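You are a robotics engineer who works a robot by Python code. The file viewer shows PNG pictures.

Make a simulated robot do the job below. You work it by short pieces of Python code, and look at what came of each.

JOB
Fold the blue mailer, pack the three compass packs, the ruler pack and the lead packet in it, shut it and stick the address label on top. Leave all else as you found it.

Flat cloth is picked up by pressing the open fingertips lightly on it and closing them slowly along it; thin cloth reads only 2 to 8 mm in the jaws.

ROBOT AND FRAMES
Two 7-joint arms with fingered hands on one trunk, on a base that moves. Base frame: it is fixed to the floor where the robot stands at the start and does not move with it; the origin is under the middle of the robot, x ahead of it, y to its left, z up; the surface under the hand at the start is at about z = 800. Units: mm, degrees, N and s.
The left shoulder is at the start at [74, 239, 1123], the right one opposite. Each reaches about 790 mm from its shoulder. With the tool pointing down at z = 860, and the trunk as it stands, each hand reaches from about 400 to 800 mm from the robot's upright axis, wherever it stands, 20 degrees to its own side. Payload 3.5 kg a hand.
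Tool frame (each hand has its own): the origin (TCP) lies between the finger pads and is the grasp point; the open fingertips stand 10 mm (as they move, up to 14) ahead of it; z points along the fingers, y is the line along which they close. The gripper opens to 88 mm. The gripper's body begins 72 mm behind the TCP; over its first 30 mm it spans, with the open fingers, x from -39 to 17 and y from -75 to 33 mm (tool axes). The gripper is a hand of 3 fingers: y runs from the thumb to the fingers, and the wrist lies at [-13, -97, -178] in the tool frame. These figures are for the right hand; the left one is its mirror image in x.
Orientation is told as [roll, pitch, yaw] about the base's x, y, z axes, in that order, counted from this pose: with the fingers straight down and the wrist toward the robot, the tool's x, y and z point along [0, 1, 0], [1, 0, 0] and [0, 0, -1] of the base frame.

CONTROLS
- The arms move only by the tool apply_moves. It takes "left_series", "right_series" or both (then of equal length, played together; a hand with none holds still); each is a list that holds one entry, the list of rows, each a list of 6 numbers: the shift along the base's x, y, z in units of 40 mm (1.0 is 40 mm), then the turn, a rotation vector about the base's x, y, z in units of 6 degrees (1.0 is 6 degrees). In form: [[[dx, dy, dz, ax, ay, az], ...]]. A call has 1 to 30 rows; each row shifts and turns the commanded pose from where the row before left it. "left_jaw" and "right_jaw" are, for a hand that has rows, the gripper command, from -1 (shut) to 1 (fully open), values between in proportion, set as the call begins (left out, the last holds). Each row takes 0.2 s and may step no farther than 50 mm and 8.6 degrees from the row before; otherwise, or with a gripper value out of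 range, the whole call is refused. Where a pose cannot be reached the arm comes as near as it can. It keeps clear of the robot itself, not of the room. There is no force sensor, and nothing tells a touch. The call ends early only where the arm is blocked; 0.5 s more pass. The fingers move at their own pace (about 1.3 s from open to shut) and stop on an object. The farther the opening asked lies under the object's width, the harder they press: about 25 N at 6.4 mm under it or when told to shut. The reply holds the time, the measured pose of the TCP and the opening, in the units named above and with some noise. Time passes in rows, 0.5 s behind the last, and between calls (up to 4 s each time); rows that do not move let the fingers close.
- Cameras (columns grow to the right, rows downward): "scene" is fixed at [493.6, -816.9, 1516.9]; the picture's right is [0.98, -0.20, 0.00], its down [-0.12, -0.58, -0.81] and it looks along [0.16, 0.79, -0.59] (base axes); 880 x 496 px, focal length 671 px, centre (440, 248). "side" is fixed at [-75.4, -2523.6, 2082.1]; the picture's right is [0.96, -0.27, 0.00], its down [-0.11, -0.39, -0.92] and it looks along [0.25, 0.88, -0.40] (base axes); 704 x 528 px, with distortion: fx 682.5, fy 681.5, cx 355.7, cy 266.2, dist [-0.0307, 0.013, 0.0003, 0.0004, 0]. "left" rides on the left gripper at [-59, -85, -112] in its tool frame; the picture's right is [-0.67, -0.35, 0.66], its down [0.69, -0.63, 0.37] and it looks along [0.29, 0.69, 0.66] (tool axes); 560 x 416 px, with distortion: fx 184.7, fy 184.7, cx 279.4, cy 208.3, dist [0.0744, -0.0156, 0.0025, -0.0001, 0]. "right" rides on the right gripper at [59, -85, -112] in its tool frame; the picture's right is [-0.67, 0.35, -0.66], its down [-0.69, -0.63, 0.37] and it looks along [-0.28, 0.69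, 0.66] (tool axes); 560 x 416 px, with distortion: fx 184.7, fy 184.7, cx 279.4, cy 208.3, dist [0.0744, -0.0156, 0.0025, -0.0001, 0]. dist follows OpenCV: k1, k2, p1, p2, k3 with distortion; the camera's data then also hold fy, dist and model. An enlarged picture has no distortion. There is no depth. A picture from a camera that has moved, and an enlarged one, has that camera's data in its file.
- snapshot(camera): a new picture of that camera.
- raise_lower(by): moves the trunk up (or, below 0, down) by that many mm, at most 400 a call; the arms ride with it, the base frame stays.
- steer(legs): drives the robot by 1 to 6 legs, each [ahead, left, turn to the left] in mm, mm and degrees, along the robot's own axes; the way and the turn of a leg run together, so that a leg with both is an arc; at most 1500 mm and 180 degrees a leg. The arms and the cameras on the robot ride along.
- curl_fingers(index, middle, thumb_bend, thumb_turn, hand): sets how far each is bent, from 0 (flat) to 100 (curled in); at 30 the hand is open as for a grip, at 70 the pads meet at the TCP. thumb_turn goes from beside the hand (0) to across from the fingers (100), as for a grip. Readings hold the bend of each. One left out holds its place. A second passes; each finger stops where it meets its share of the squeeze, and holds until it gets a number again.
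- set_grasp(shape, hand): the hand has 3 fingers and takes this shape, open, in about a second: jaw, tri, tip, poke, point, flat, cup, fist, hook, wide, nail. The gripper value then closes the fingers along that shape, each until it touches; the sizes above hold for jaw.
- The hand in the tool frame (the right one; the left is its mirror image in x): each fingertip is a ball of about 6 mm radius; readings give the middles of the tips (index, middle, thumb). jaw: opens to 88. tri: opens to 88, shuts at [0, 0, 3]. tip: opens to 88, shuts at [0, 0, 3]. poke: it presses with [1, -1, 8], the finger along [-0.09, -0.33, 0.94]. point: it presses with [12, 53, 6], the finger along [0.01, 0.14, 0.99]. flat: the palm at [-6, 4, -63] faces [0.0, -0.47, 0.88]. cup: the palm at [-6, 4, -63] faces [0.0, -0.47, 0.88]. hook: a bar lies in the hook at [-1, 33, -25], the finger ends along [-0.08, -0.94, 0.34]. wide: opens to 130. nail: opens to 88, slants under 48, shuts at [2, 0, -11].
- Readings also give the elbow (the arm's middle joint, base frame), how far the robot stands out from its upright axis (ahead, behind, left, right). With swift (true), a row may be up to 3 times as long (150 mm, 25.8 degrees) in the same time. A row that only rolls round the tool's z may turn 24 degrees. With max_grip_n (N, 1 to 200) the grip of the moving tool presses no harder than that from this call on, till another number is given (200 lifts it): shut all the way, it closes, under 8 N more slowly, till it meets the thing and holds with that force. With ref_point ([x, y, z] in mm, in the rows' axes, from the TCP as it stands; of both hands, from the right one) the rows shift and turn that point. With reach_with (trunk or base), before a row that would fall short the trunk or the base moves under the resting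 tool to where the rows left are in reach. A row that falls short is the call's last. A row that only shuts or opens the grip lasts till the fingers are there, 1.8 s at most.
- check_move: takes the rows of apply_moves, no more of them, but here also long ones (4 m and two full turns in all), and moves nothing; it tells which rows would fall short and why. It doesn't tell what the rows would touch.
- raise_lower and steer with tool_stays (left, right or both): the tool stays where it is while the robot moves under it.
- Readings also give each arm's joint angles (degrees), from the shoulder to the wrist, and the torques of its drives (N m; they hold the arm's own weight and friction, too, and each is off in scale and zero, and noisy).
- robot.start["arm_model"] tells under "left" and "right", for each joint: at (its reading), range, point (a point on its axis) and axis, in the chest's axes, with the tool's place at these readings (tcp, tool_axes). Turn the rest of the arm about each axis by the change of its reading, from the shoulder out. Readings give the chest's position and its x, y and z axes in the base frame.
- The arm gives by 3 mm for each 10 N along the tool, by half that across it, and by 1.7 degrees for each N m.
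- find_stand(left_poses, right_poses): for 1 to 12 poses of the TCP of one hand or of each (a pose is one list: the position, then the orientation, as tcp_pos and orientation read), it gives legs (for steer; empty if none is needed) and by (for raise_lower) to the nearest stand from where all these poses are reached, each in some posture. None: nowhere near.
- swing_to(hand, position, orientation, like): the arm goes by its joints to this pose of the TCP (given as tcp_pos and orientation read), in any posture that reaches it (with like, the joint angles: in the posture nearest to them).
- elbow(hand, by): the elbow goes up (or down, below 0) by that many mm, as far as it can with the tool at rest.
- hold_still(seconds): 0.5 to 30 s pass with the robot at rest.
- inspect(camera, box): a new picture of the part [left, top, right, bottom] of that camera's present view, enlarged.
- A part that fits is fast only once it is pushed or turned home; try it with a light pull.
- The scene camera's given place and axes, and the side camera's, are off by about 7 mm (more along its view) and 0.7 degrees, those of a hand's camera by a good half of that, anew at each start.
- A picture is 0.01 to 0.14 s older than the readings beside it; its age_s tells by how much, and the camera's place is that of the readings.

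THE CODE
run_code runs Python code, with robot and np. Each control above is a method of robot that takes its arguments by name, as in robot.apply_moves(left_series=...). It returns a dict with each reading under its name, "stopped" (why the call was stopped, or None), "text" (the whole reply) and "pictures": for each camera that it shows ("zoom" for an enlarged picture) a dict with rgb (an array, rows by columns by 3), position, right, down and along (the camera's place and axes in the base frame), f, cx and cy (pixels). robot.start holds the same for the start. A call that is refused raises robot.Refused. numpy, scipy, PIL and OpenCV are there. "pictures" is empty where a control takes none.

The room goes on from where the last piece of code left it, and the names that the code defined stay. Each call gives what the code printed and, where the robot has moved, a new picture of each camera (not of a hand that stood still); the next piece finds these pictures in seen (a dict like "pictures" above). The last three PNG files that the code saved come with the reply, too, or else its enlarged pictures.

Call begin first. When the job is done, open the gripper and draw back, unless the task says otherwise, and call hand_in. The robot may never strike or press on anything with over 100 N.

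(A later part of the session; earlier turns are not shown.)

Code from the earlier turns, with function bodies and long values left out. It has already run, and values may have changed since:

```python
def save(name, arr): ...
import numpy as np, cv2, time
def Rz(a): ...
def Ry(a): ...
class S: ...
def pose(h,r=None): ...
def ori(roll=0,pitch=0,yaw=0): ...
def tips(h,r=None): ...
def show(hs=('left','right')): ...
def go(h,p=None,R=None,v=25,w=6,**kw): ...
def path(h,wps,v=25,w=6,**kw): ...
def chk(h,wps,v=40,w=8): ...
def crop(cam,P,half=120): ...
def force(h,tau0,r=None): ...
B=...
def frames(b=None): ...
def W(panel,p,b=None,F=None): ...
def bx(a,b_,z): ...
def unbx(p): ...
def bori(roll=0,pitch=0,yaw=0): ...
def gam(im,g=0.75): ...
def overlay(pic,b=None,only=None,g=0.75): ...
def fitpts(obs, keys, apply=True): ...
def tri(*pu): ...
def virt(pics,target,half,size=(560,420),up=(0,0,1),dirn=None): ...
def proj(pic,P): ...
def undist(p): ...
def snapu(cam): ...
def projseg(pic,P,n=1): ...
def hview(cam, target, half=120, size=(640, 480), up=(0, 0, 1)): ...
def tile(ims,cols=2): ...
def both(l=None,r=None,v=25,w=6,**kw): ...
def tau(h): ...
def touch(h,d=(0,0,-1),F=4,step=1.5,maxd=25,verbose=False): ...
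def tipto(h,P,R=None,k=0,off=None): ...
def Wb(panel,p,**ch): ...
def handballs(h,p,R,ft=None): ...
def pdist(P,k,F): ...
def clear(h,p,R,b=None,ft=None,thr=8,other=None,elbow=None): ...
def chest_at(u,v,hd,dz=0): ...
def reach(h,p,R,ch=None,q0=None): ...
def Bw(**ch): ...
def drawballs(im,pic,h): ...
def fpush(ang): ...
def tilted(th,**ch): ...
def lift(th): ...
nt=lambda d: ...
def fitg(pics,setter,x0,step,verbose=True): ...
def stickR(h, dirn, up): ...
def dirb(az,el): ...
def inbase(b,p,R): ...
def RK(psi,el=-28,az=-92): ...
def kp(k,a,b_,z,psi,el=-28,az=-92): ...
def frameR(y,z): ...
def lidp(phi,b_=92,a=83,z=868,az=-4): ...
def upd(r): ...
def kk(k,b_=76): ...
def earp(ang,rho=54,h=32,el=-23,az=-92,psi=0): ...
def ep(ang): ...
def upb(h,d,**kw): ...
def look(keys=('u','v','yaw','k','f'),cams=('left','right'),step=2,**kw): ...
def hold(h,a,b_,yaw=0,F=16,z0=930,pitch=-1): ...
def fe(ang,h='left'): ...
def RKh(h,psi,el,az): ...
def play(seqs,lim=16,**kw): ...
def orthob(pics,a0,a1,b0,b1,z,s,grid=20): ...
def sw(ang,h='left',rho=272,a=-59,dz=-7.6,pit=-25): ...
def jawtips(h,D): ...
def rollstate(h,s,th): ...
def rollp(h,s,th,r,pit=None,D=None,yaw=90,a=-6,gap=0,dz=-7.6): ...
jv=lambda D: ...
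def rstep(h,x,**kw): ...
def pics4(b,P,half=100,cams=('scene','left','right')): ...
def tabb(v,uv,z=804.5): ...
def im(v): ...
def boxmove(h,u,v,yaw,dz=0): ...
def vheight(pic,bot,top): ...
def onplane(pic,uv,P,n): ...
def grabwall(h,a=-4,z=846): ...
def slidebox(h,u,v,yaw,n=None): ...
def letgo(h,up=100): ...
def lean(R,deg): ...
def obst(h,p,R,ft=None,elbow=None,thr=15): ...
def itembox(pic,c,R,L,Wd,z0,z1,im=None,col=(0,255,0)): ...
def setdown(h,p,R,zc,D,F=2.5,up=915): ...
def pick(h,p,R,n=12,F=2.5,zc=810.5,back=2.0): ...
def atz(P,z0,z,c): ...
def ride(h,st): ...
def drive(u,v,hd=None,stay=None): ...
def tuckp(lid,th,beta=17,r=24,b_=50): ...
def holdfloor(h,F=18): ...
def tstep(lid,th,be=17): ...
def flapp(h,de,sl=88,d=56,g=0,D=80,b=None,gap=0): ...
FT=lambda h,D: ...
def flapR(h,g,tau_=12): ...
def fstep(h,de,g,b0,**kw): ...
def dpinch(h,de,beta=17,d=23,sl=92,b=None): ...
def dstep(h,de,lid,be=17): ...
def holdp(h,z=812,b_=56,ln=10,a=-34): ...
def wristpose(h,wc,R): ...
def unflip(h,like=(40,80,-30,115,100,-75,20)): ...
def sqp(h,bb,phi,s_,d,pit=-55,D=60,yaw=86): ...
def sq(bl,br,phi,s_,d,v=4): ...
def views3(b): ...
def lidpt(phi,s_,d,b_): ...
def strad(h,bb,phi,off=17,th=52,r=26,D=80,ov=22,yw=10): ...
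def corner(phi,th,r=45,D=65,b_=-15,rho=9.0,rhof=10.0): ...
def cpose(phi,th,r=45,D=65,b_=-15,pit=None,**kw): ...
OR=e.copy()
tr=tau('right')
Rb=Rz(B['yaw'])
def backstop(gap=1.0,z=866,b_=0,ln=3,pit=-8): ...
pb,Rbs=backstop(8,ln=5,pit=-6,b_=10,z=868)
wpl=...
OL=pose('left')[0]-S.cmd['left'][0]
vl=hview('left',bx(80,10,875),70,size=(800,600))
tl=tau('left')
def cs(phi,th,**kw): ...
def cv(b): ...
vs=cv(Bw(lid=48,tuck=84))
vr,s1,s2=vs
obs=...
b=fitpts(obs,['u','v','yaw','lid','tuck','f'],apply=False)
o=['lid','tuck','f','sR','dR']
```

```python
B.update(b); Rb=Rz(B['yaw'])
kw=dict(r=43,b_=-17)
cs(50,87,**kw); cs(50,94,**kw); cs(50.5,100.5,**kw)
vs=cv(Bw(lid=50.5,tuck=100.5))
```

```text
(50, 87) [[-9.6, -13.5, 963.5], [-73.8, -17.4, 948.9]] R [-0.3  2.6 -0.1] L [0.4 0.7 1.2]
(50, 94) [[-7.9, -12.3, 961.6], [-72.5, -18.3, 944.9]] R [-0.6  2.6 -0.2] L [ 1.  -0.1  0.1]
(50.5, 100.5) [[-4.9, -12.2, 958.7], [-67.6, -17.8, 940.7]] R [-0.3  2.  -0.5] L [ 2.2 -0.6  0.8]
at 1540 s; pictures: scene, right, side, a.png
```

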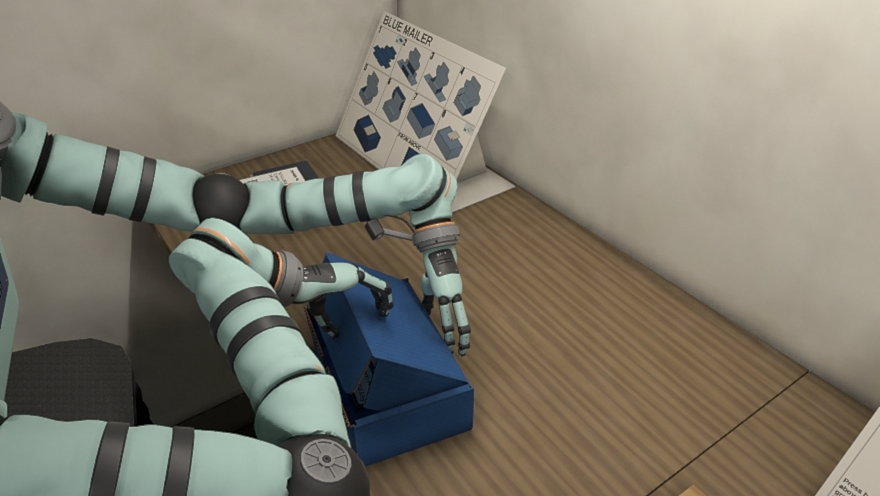

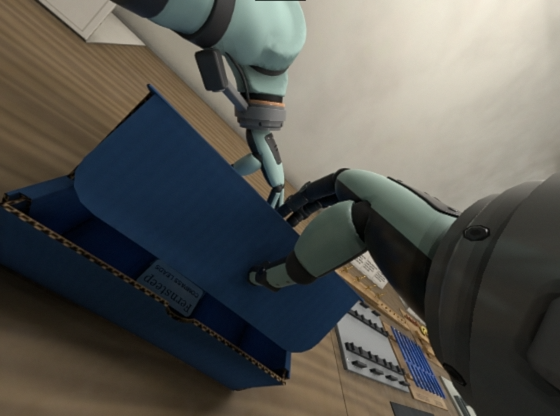

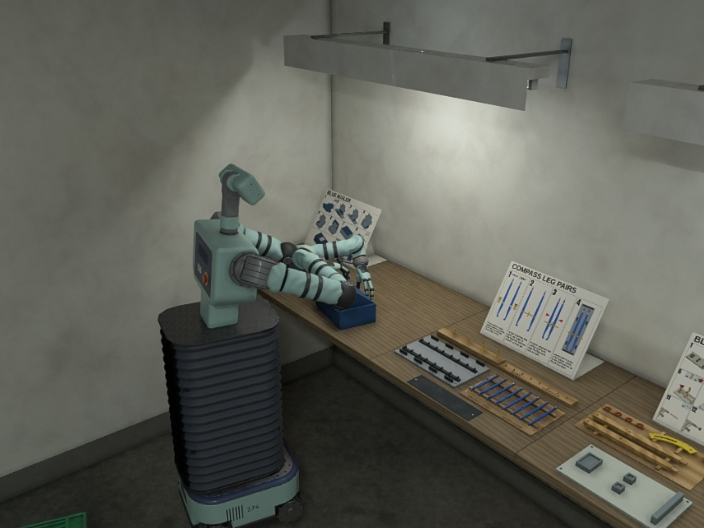

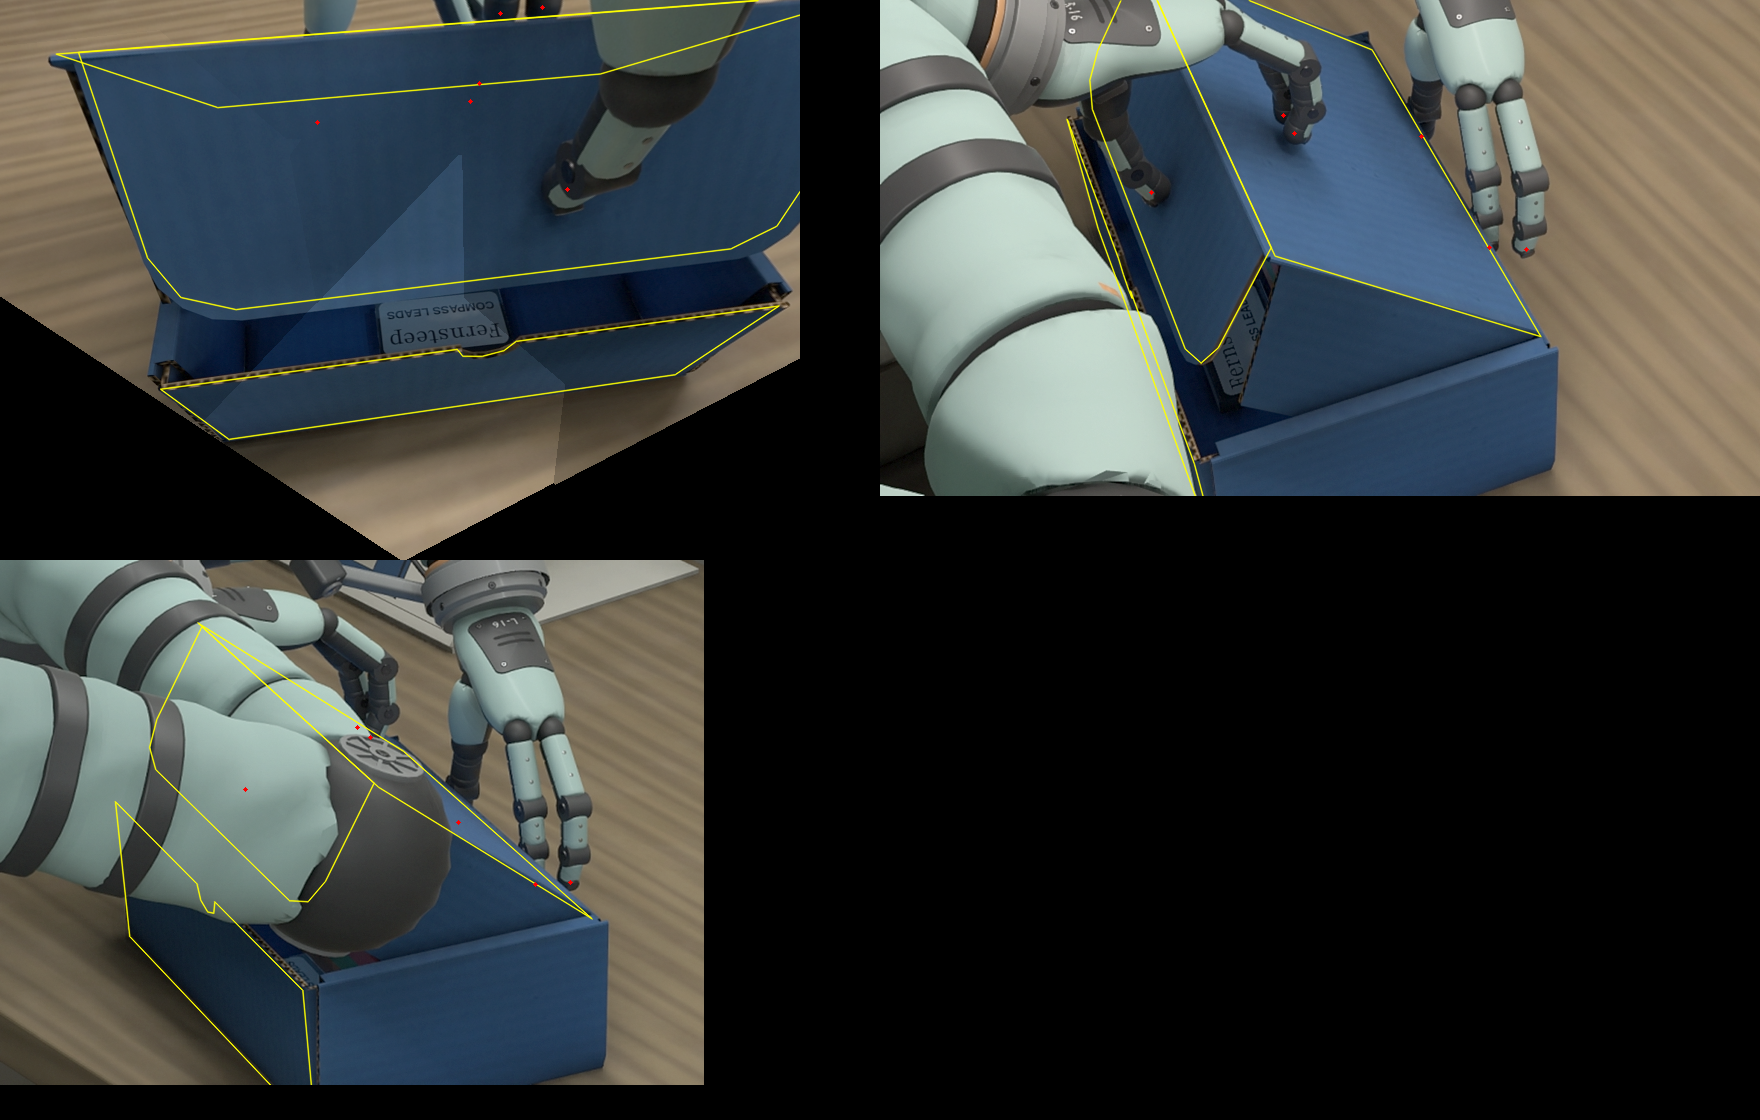

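```python
cs(54,102,**kw); cs(57,102.5,**kw); cs(59.5,102.5,**kw)
def cv(b):
    vr=hview('right',bx(-75,20,890),90,size=(880,560)); s1=crop('scene',bx(-70,-40,890),70)
    o=['lid','tuck','f']
    save('a.png',tile([overlay(vr,b,only=o),overlay(s1,b,only=o),gam(vr['rgb'],.6),gam(s1['rgb'],.6)])); return vr,s1
vs=cv(Bw(lid=59.5,tuck=101))
```

```text
(54, 102) [[-8.7, -10.7, 951.8], [-71.3, -16.1, 931.4]] R [ 1.1  1.5 -1.2] L [ 2.  -0.9  0.7]
(57, 102.5) [[-12.3, -12.7, 948.2], [-71.9, -17.8, 923.1]] R [ 1.1  0.5 -0.9] L [3.  0.7 0.1]
(59.5, 102.5) [[-13.4, -13.1, 942.9], [-71.8, -18.3, 915.0]] R [ 1.5  1.6 -1.1] L [1.9 0.1 1.6]
at 1543 s; pictures: scene, right, side, a.png
```

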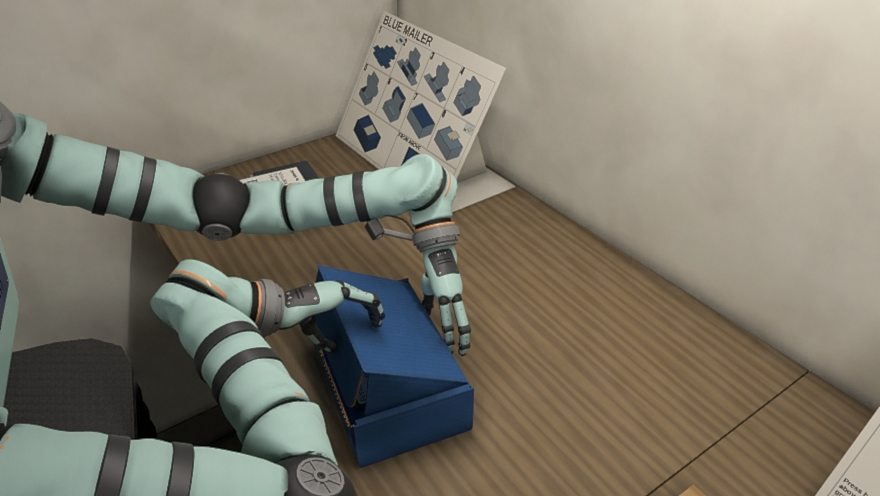

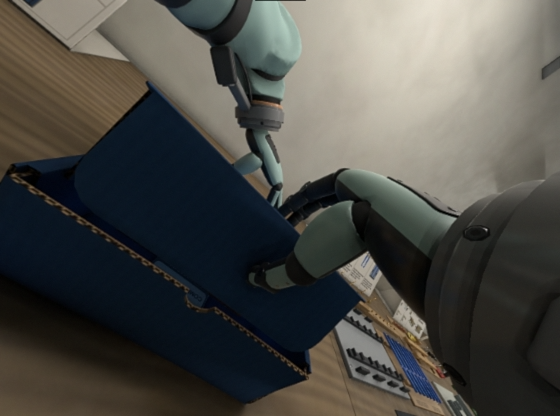

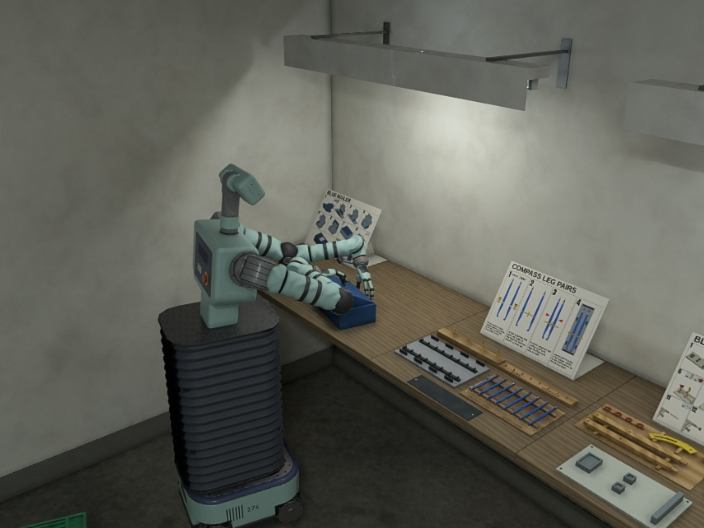

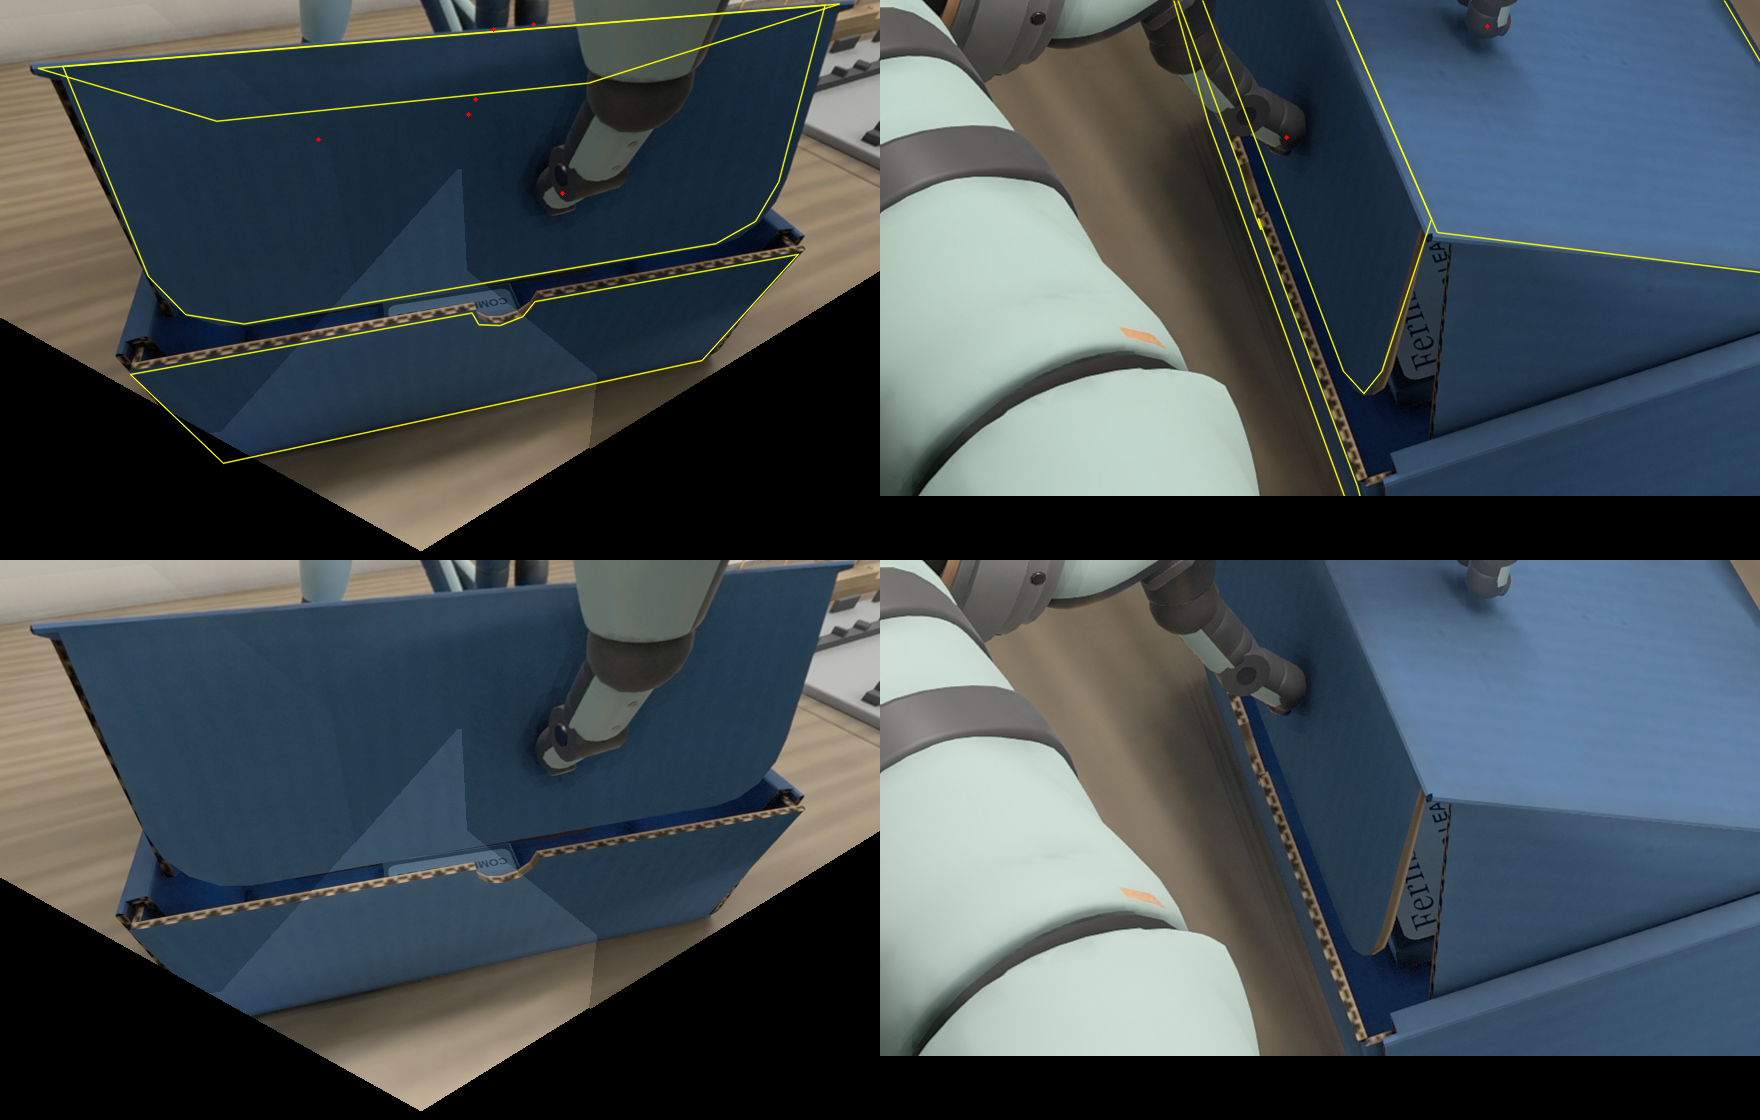

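```python
B['f']=87
cs(62,102.5,**kw); cs(64.5,102,**kw); cs(66.5,101.5,**kw)
vs=cv(Bw(lid=66.5,tuck=100.5))
```

```text
(62, 102.5) [[-15.7, -12.2, 937.8], [-72.8, -17.6, 907.4]] R [ 3.1  0.8 -2.2] L [1.9 1.2 0.3]
(64.5, 102) [[-19.4, -11.5, 935.2], [-75.0, -15.6, 902.7]] R [ 3.1  1.7 -1.9] L [1.4 0.4 0.9]
(66.5, 101.5) [[-22.7, -11.1, 932.7], [-77.6, -15.8, 898.6]] R [ 4.1  1.8 -1.9] L [1.2 0.3 1.3]
at 1545 s; pictures: scene, right, side, a.png
```

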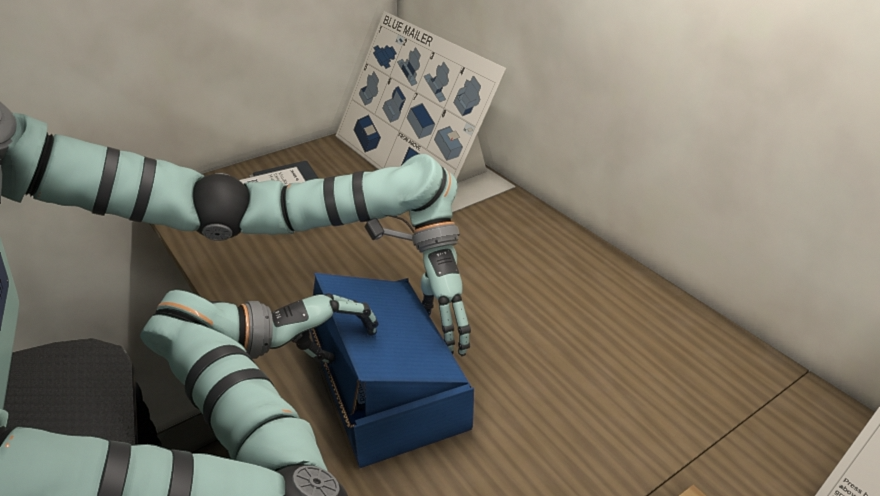

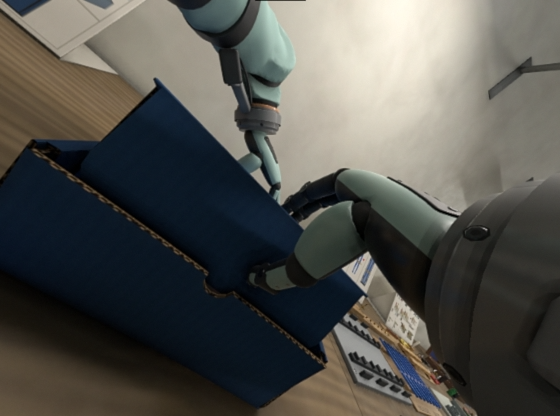

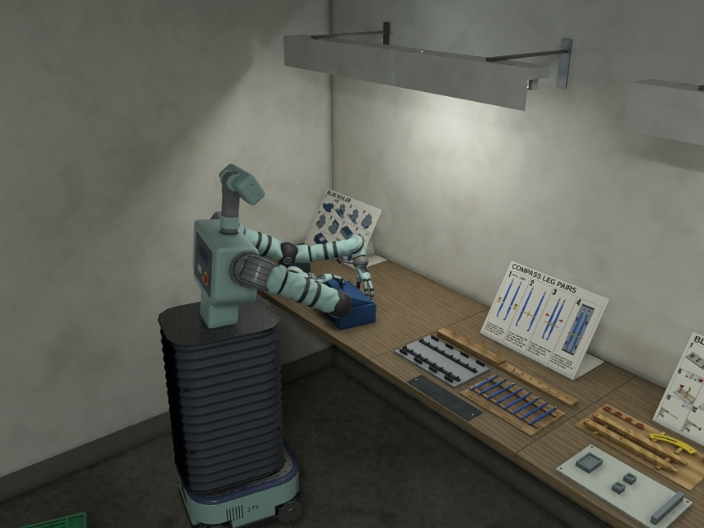

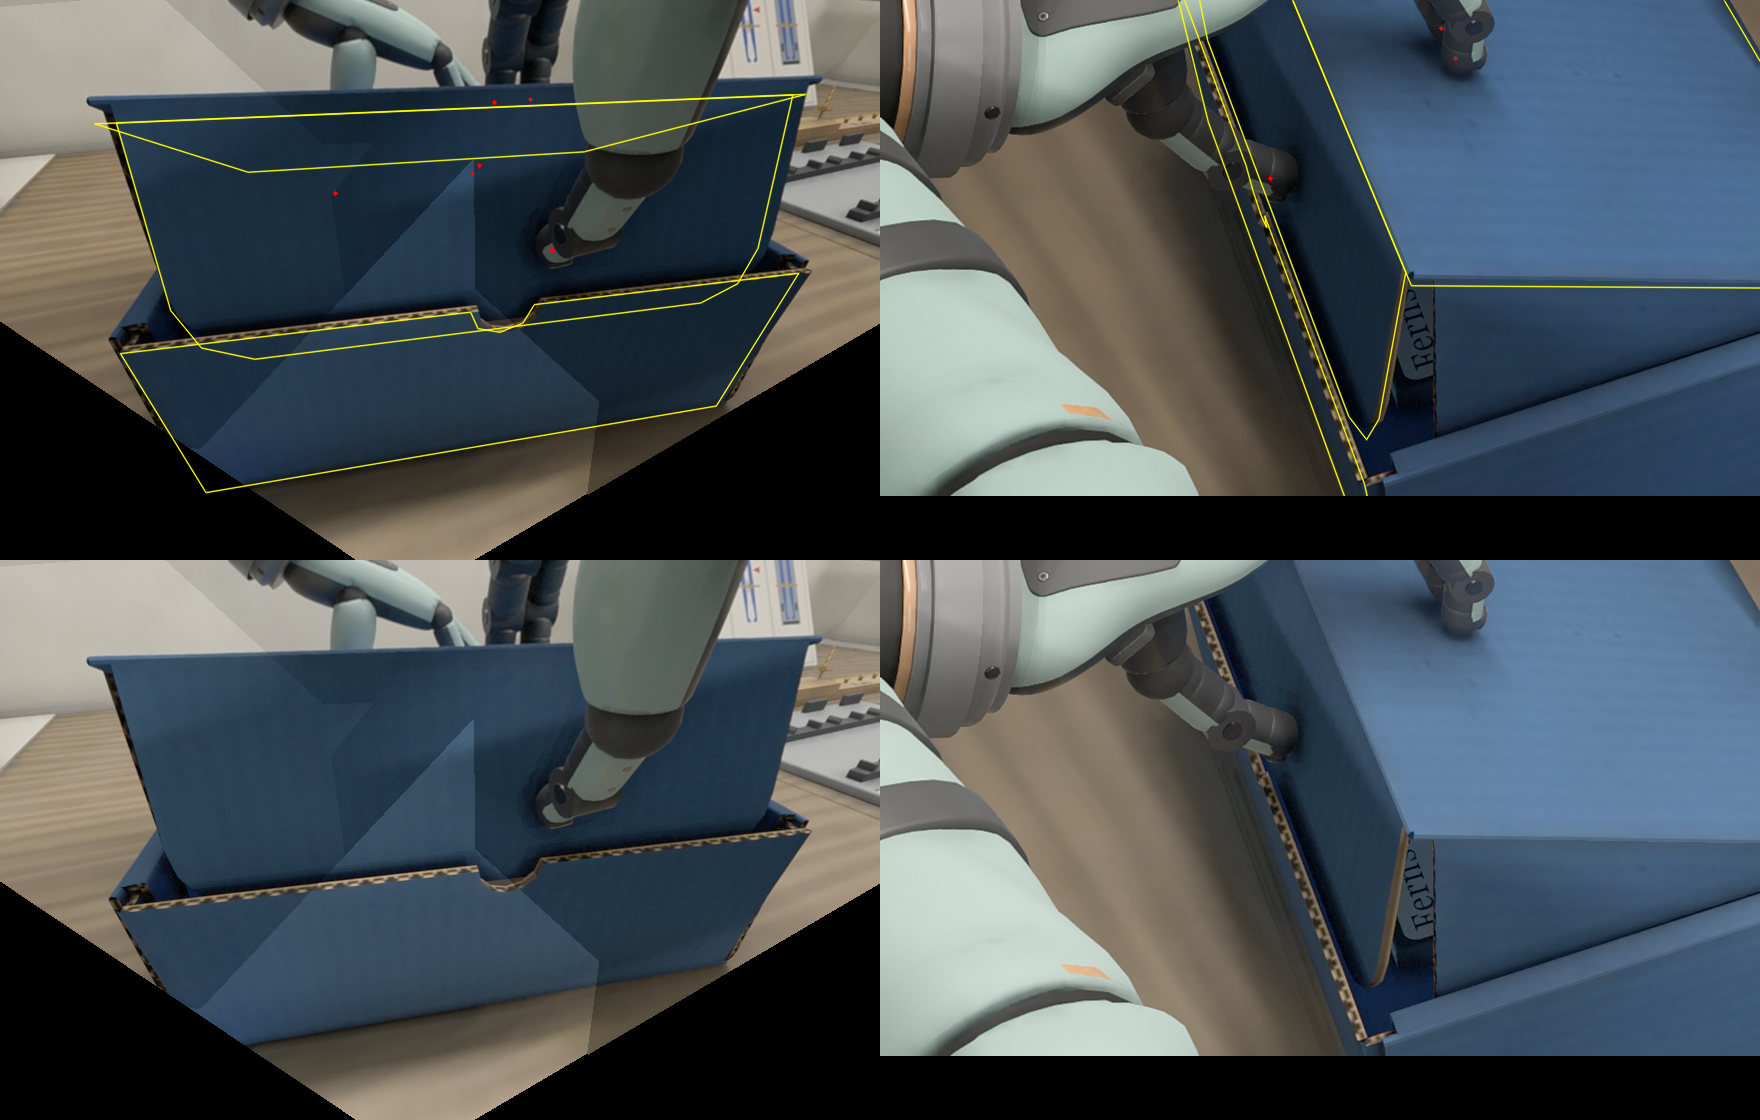

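```python
cs(69.3,101,**kw)
T=unbx(tips('right')); print(T)
Ml=frames(Bw(lid=67.5))['lid']; print('fingers in lid frame',(tips('right')[:2]-Ml[:3,3])@Ml[:3,:3])
def fpose(phi,pit,q=38,b_=-17,rho=8.5,D=65):
    R=bori(0,pit,0); F=W('lid',(303-q,b_,-rho),Bw(lid=phi)); return F-R@np.array([-2,D/2+0.3,3.3]),R
def fs(phi,pit,**k):
    p,R=fpose(phi,pit,**k); go('right',p-OR,R,v=4,w=2)
    print((phi,pit),unbx(tips('right'))[[0,2]].round(1).tolist(),'R',force('right',tr)@Rb,'L',force('left',tl)@Rb)
fs(70,-30); fs(72,-22); fs(76,-14)
vs=cv(Bw(lid=75,tuck=95))
```

```text
(69.3, 101) [[-25.3, -11.7, 928.3], [-78.4, -16.4, 891.5]] R [ 5.2  2.1 -2.7] L [2.4 1.  0.1]
[[-25.3 -11.7 928.3]
 [-25.4 -25.8 929.1]
 [-78.4 -16.4 891.5]]
fingers in lid frame [[266.9 -11.7  -6. ]
 [267.2 -25.8  -6.7]]
(70, -30) [[-24.8, -11.3, 923.8], [-79.0, -16.1, 893.4]] R [ 6.8  1.6 -1.5] L [ 2.   0.8 -0.2]
(72, -22) [[-23.2, -9.7, 921.3], [-85.2, -15.4, 897.4]] R [ 6.6  0.4 -1.8] L [ 1.6  0.6 -0.5]
(76, -14) [[-28.0, -10.2, 915.0], [-91.4, -15.8, 900.0]] R [ 5.4  1.5 -0.5] L [-0.1  0.1  0.3]
at 1550 s; pictures: scene, right, side, a.png
```

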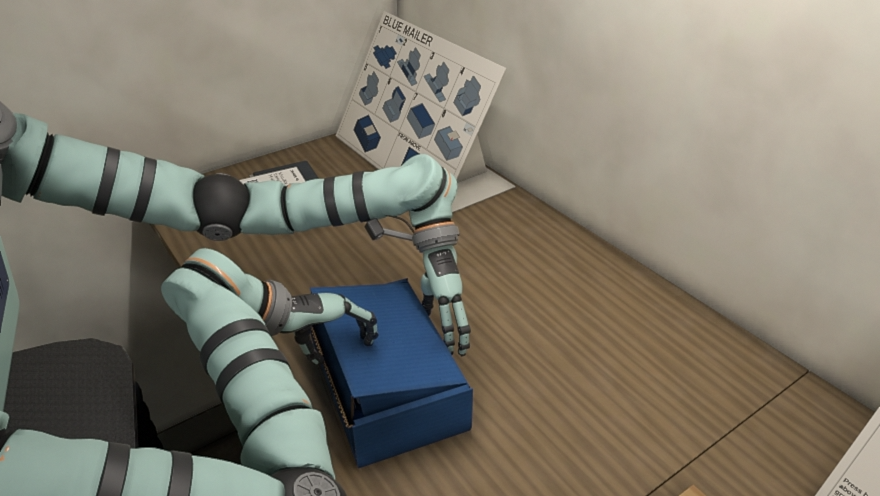

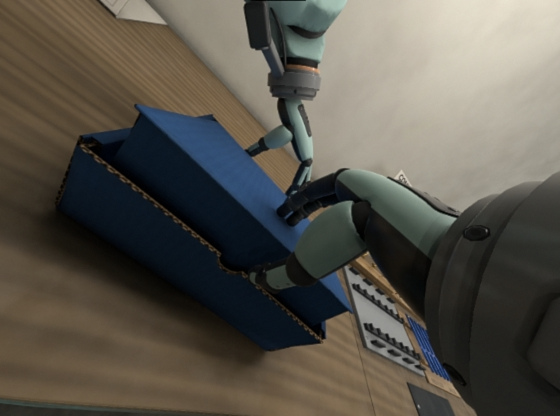

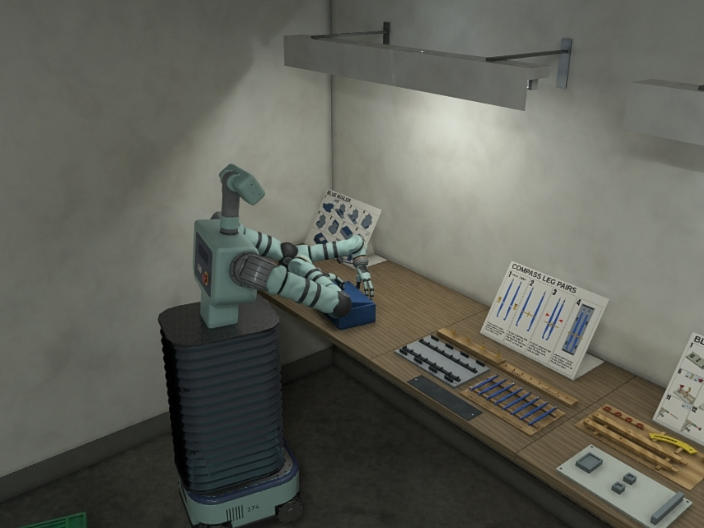

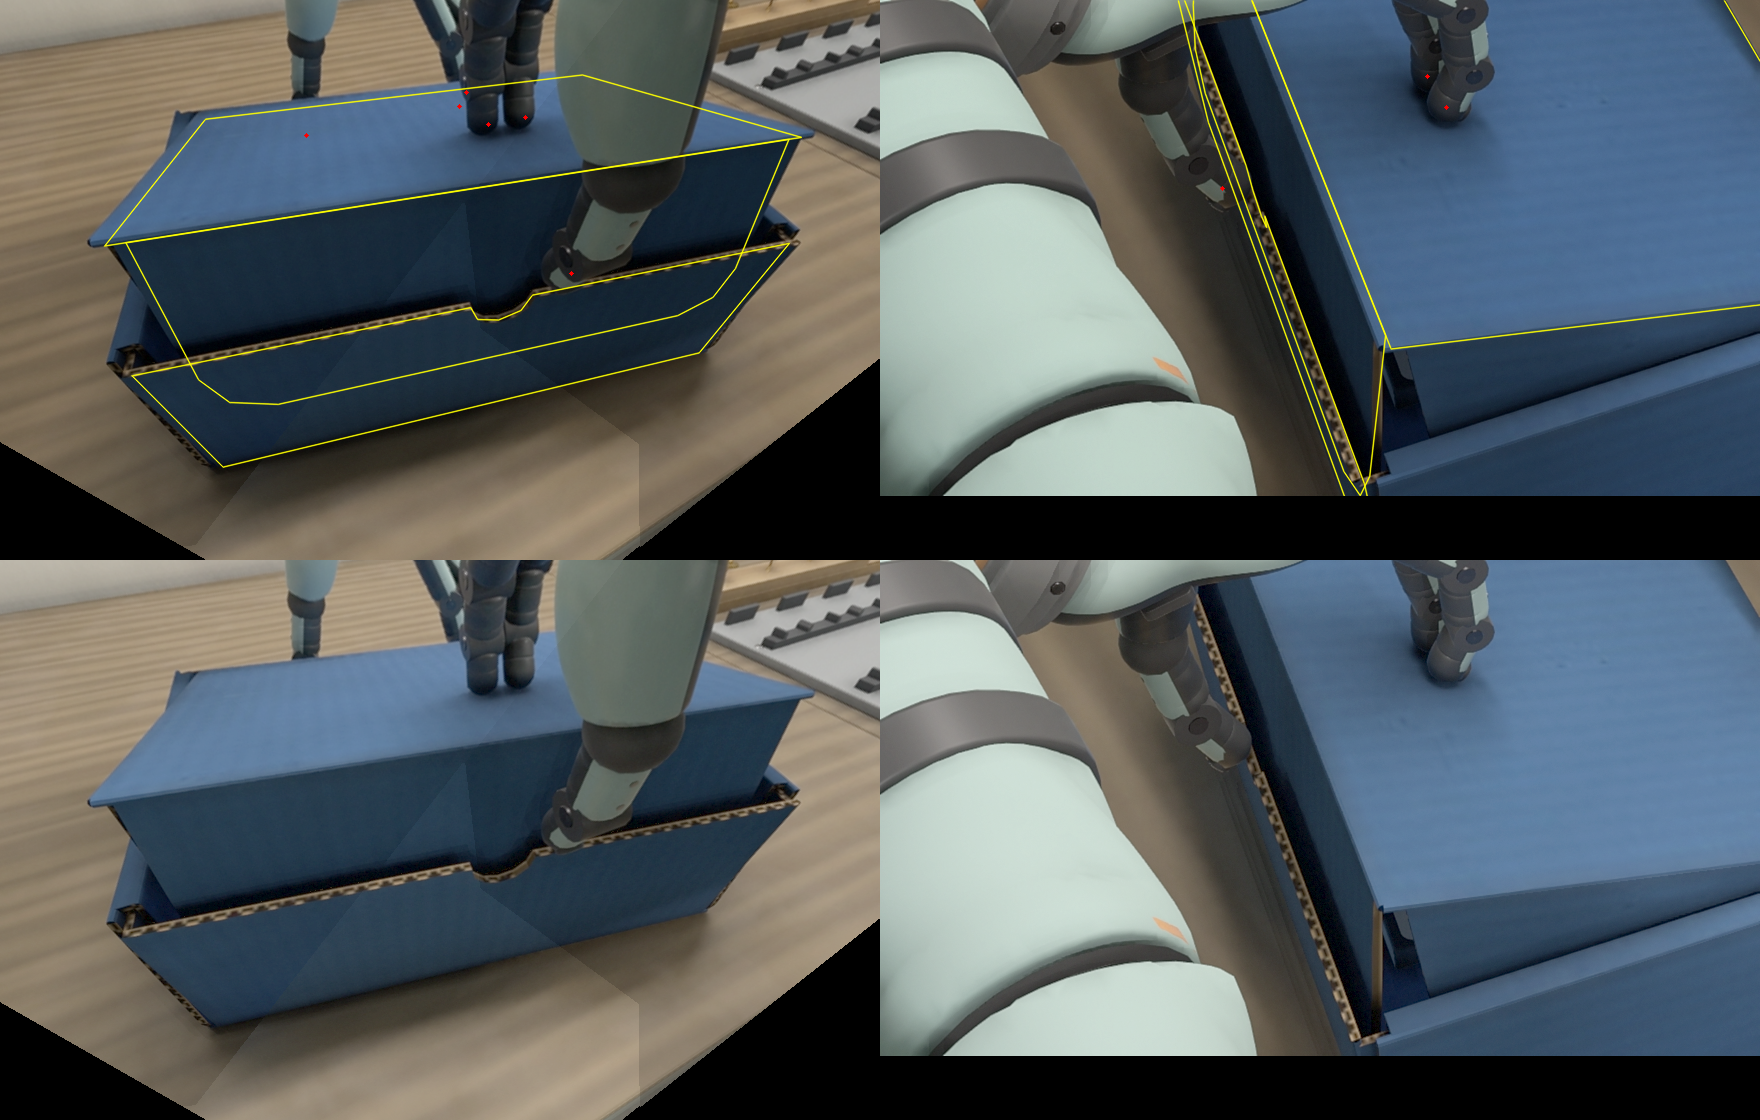

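```python
fs(79,-10,q=34); tr=tau('right')
for phi in (82,85,88,90): fs(phi,-10,q=33)
vs=cv(Bw(lid=89,tuck=85))
```

```text
(79, -10) [[-34.4, -12.5, 911.1], [-98.8, -17.7, 900.7]] R [ 4.9  0.5 -0.8] L [-0.1  0.3 -0.1]
(82, -10) [[-35.4, -11.5, 904.8], [-99.8, -16.7, 894.4]] R [ 1.3  1.3 -2.3] L [ 0.5 -0.4 -0.6]
(85, -10) [[-38.2, -12.0, 899.5], [-102.6, -17.2, 889.1]] R [ 0.2  1.9 -1.1] L [-1.1  0.8  1.1]
(88, -10) [[-39.7, -10.0, 891.8], [-104.1, -15.2, 881.4]] R [-1.1  1.2 -0.5] L [-0.6  0.8  1. ]
(90, -10) [[-39.0, -10.7, 887.3], [-103.4, -15.8, 876.9]] R [ 0.4  0.8 -0.9] L [-0.3  0.3  0.3]
at 1554 s; pictures: scene, right, side, a.png
```

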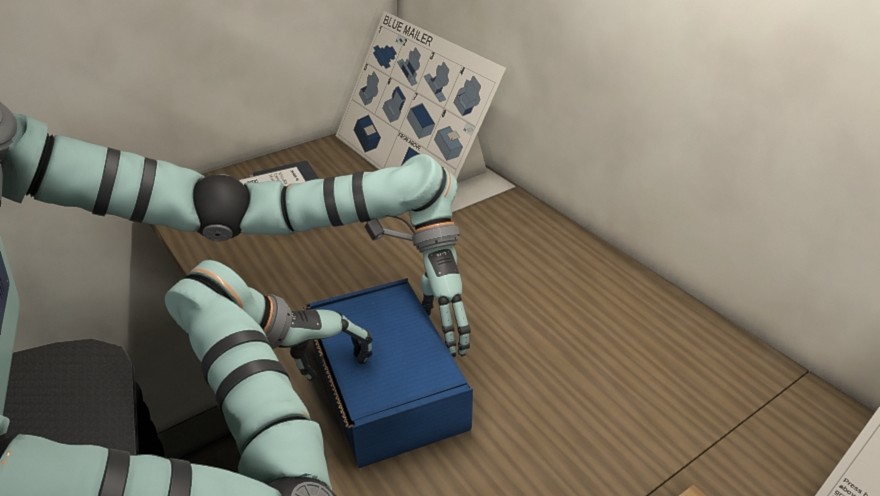

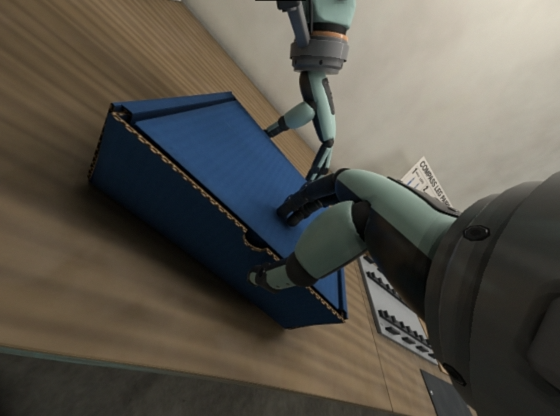

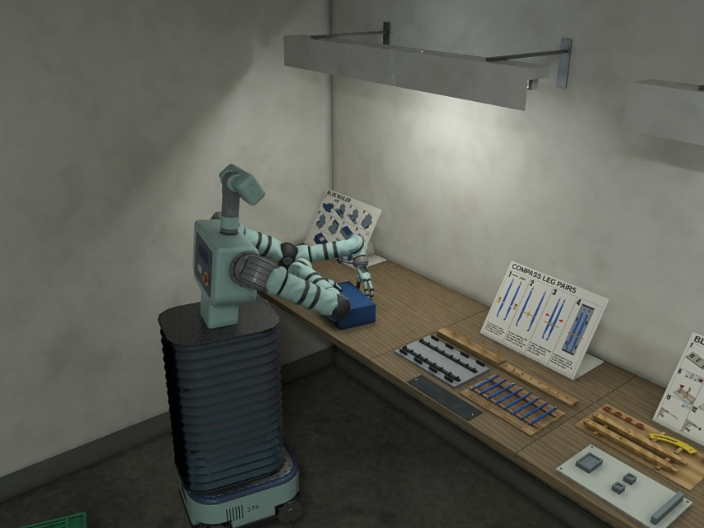

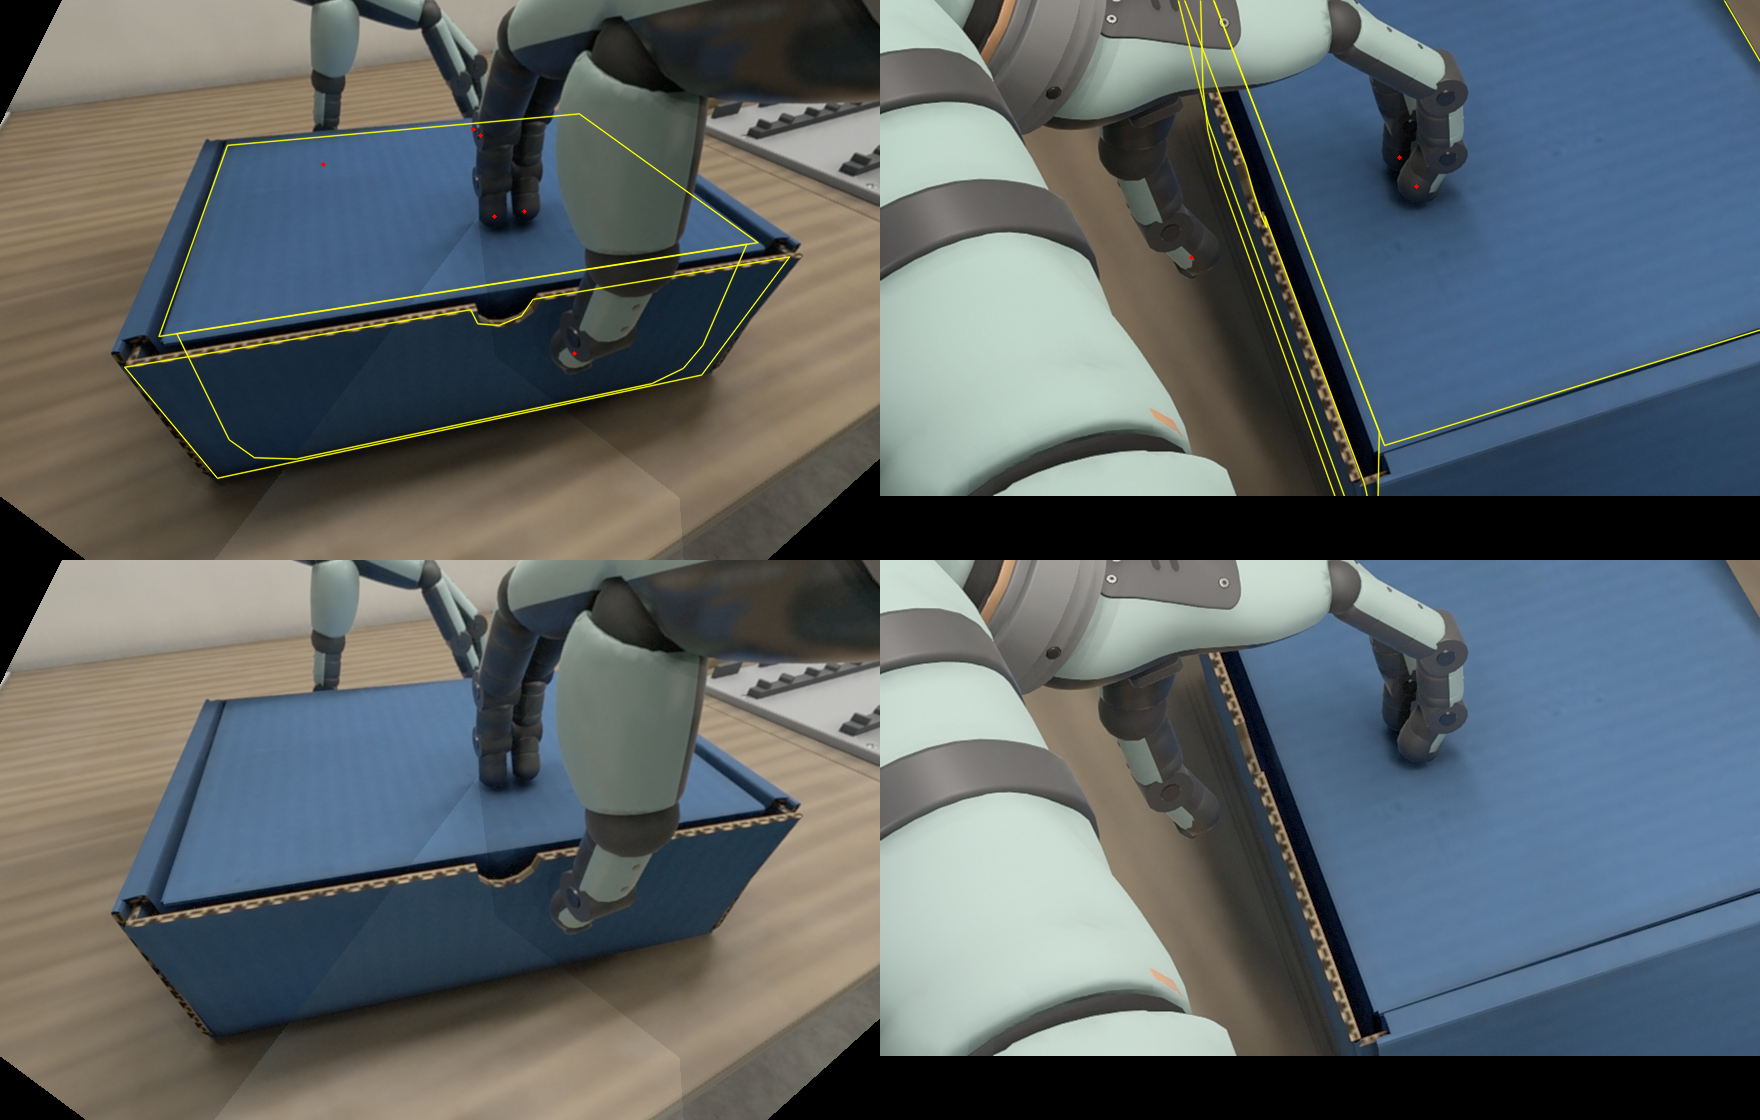

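```python
B.update(lid=90,tuck=86,f=86)
fs(90.3,-18,q=35)
tr=tau('right'); tl=tau('left')
for q in (41,44,46,48,50,52):
    fs(90.3,-18,q=q)
    f=force('right',tr)@Rb
    if f[0]<-8: break
vs=cv(Bw(lid=90,tuck=89,f=89))
```

```text
(90.3, -18) [[-37.8, -11.0, 886.3], [-100.1, -16.2, 867.1]] R [ 0.5  0.5 -3.1] L [-0.4  0.3  1. ]
(90.3, -18) [[-31.6, -10.3, 887.5], [-93.9, -15.6, 868.3]] R [-0.7  0.7  1.5] L [ 0.7 -0.1 -0.7]
(90.3, -18) [[-29.3, -11.5, 887.0], [-91.6, -16.7, 867.8]] R [-0.3  0.6  0.2] L [ 0.4  0.1 -0.4]
(90.3, -18) [[-26.5, -11.5, 887.6], [-90.1, -17.0, 868.5]] R [-0.7  1.1  0.5] L [ 0.1 -0.  -0.8]
(90.3, -18) [[-25.0, -11.4, 886.7], [-89.4, -16.1, 867.0]] R [-2.6  1.1  1.1] L [ 0.6  0.1 -0.3]
(90.3, -18) [[-23.5, -12.1, 886.5], [-87.8, -16.8, 866.8]] R [-3.6  0.5  1. ] L [ 1.6 -0.3 -1.3]
(90.3, -18) [[-20.7, -10.9, 886.5], [-84.2, -15.9, 867.6]] R [-4.1  0.   0.2] L [1.4 0.2 0.1]
at 1559 s; pictures: scene, right, side, a.png
```

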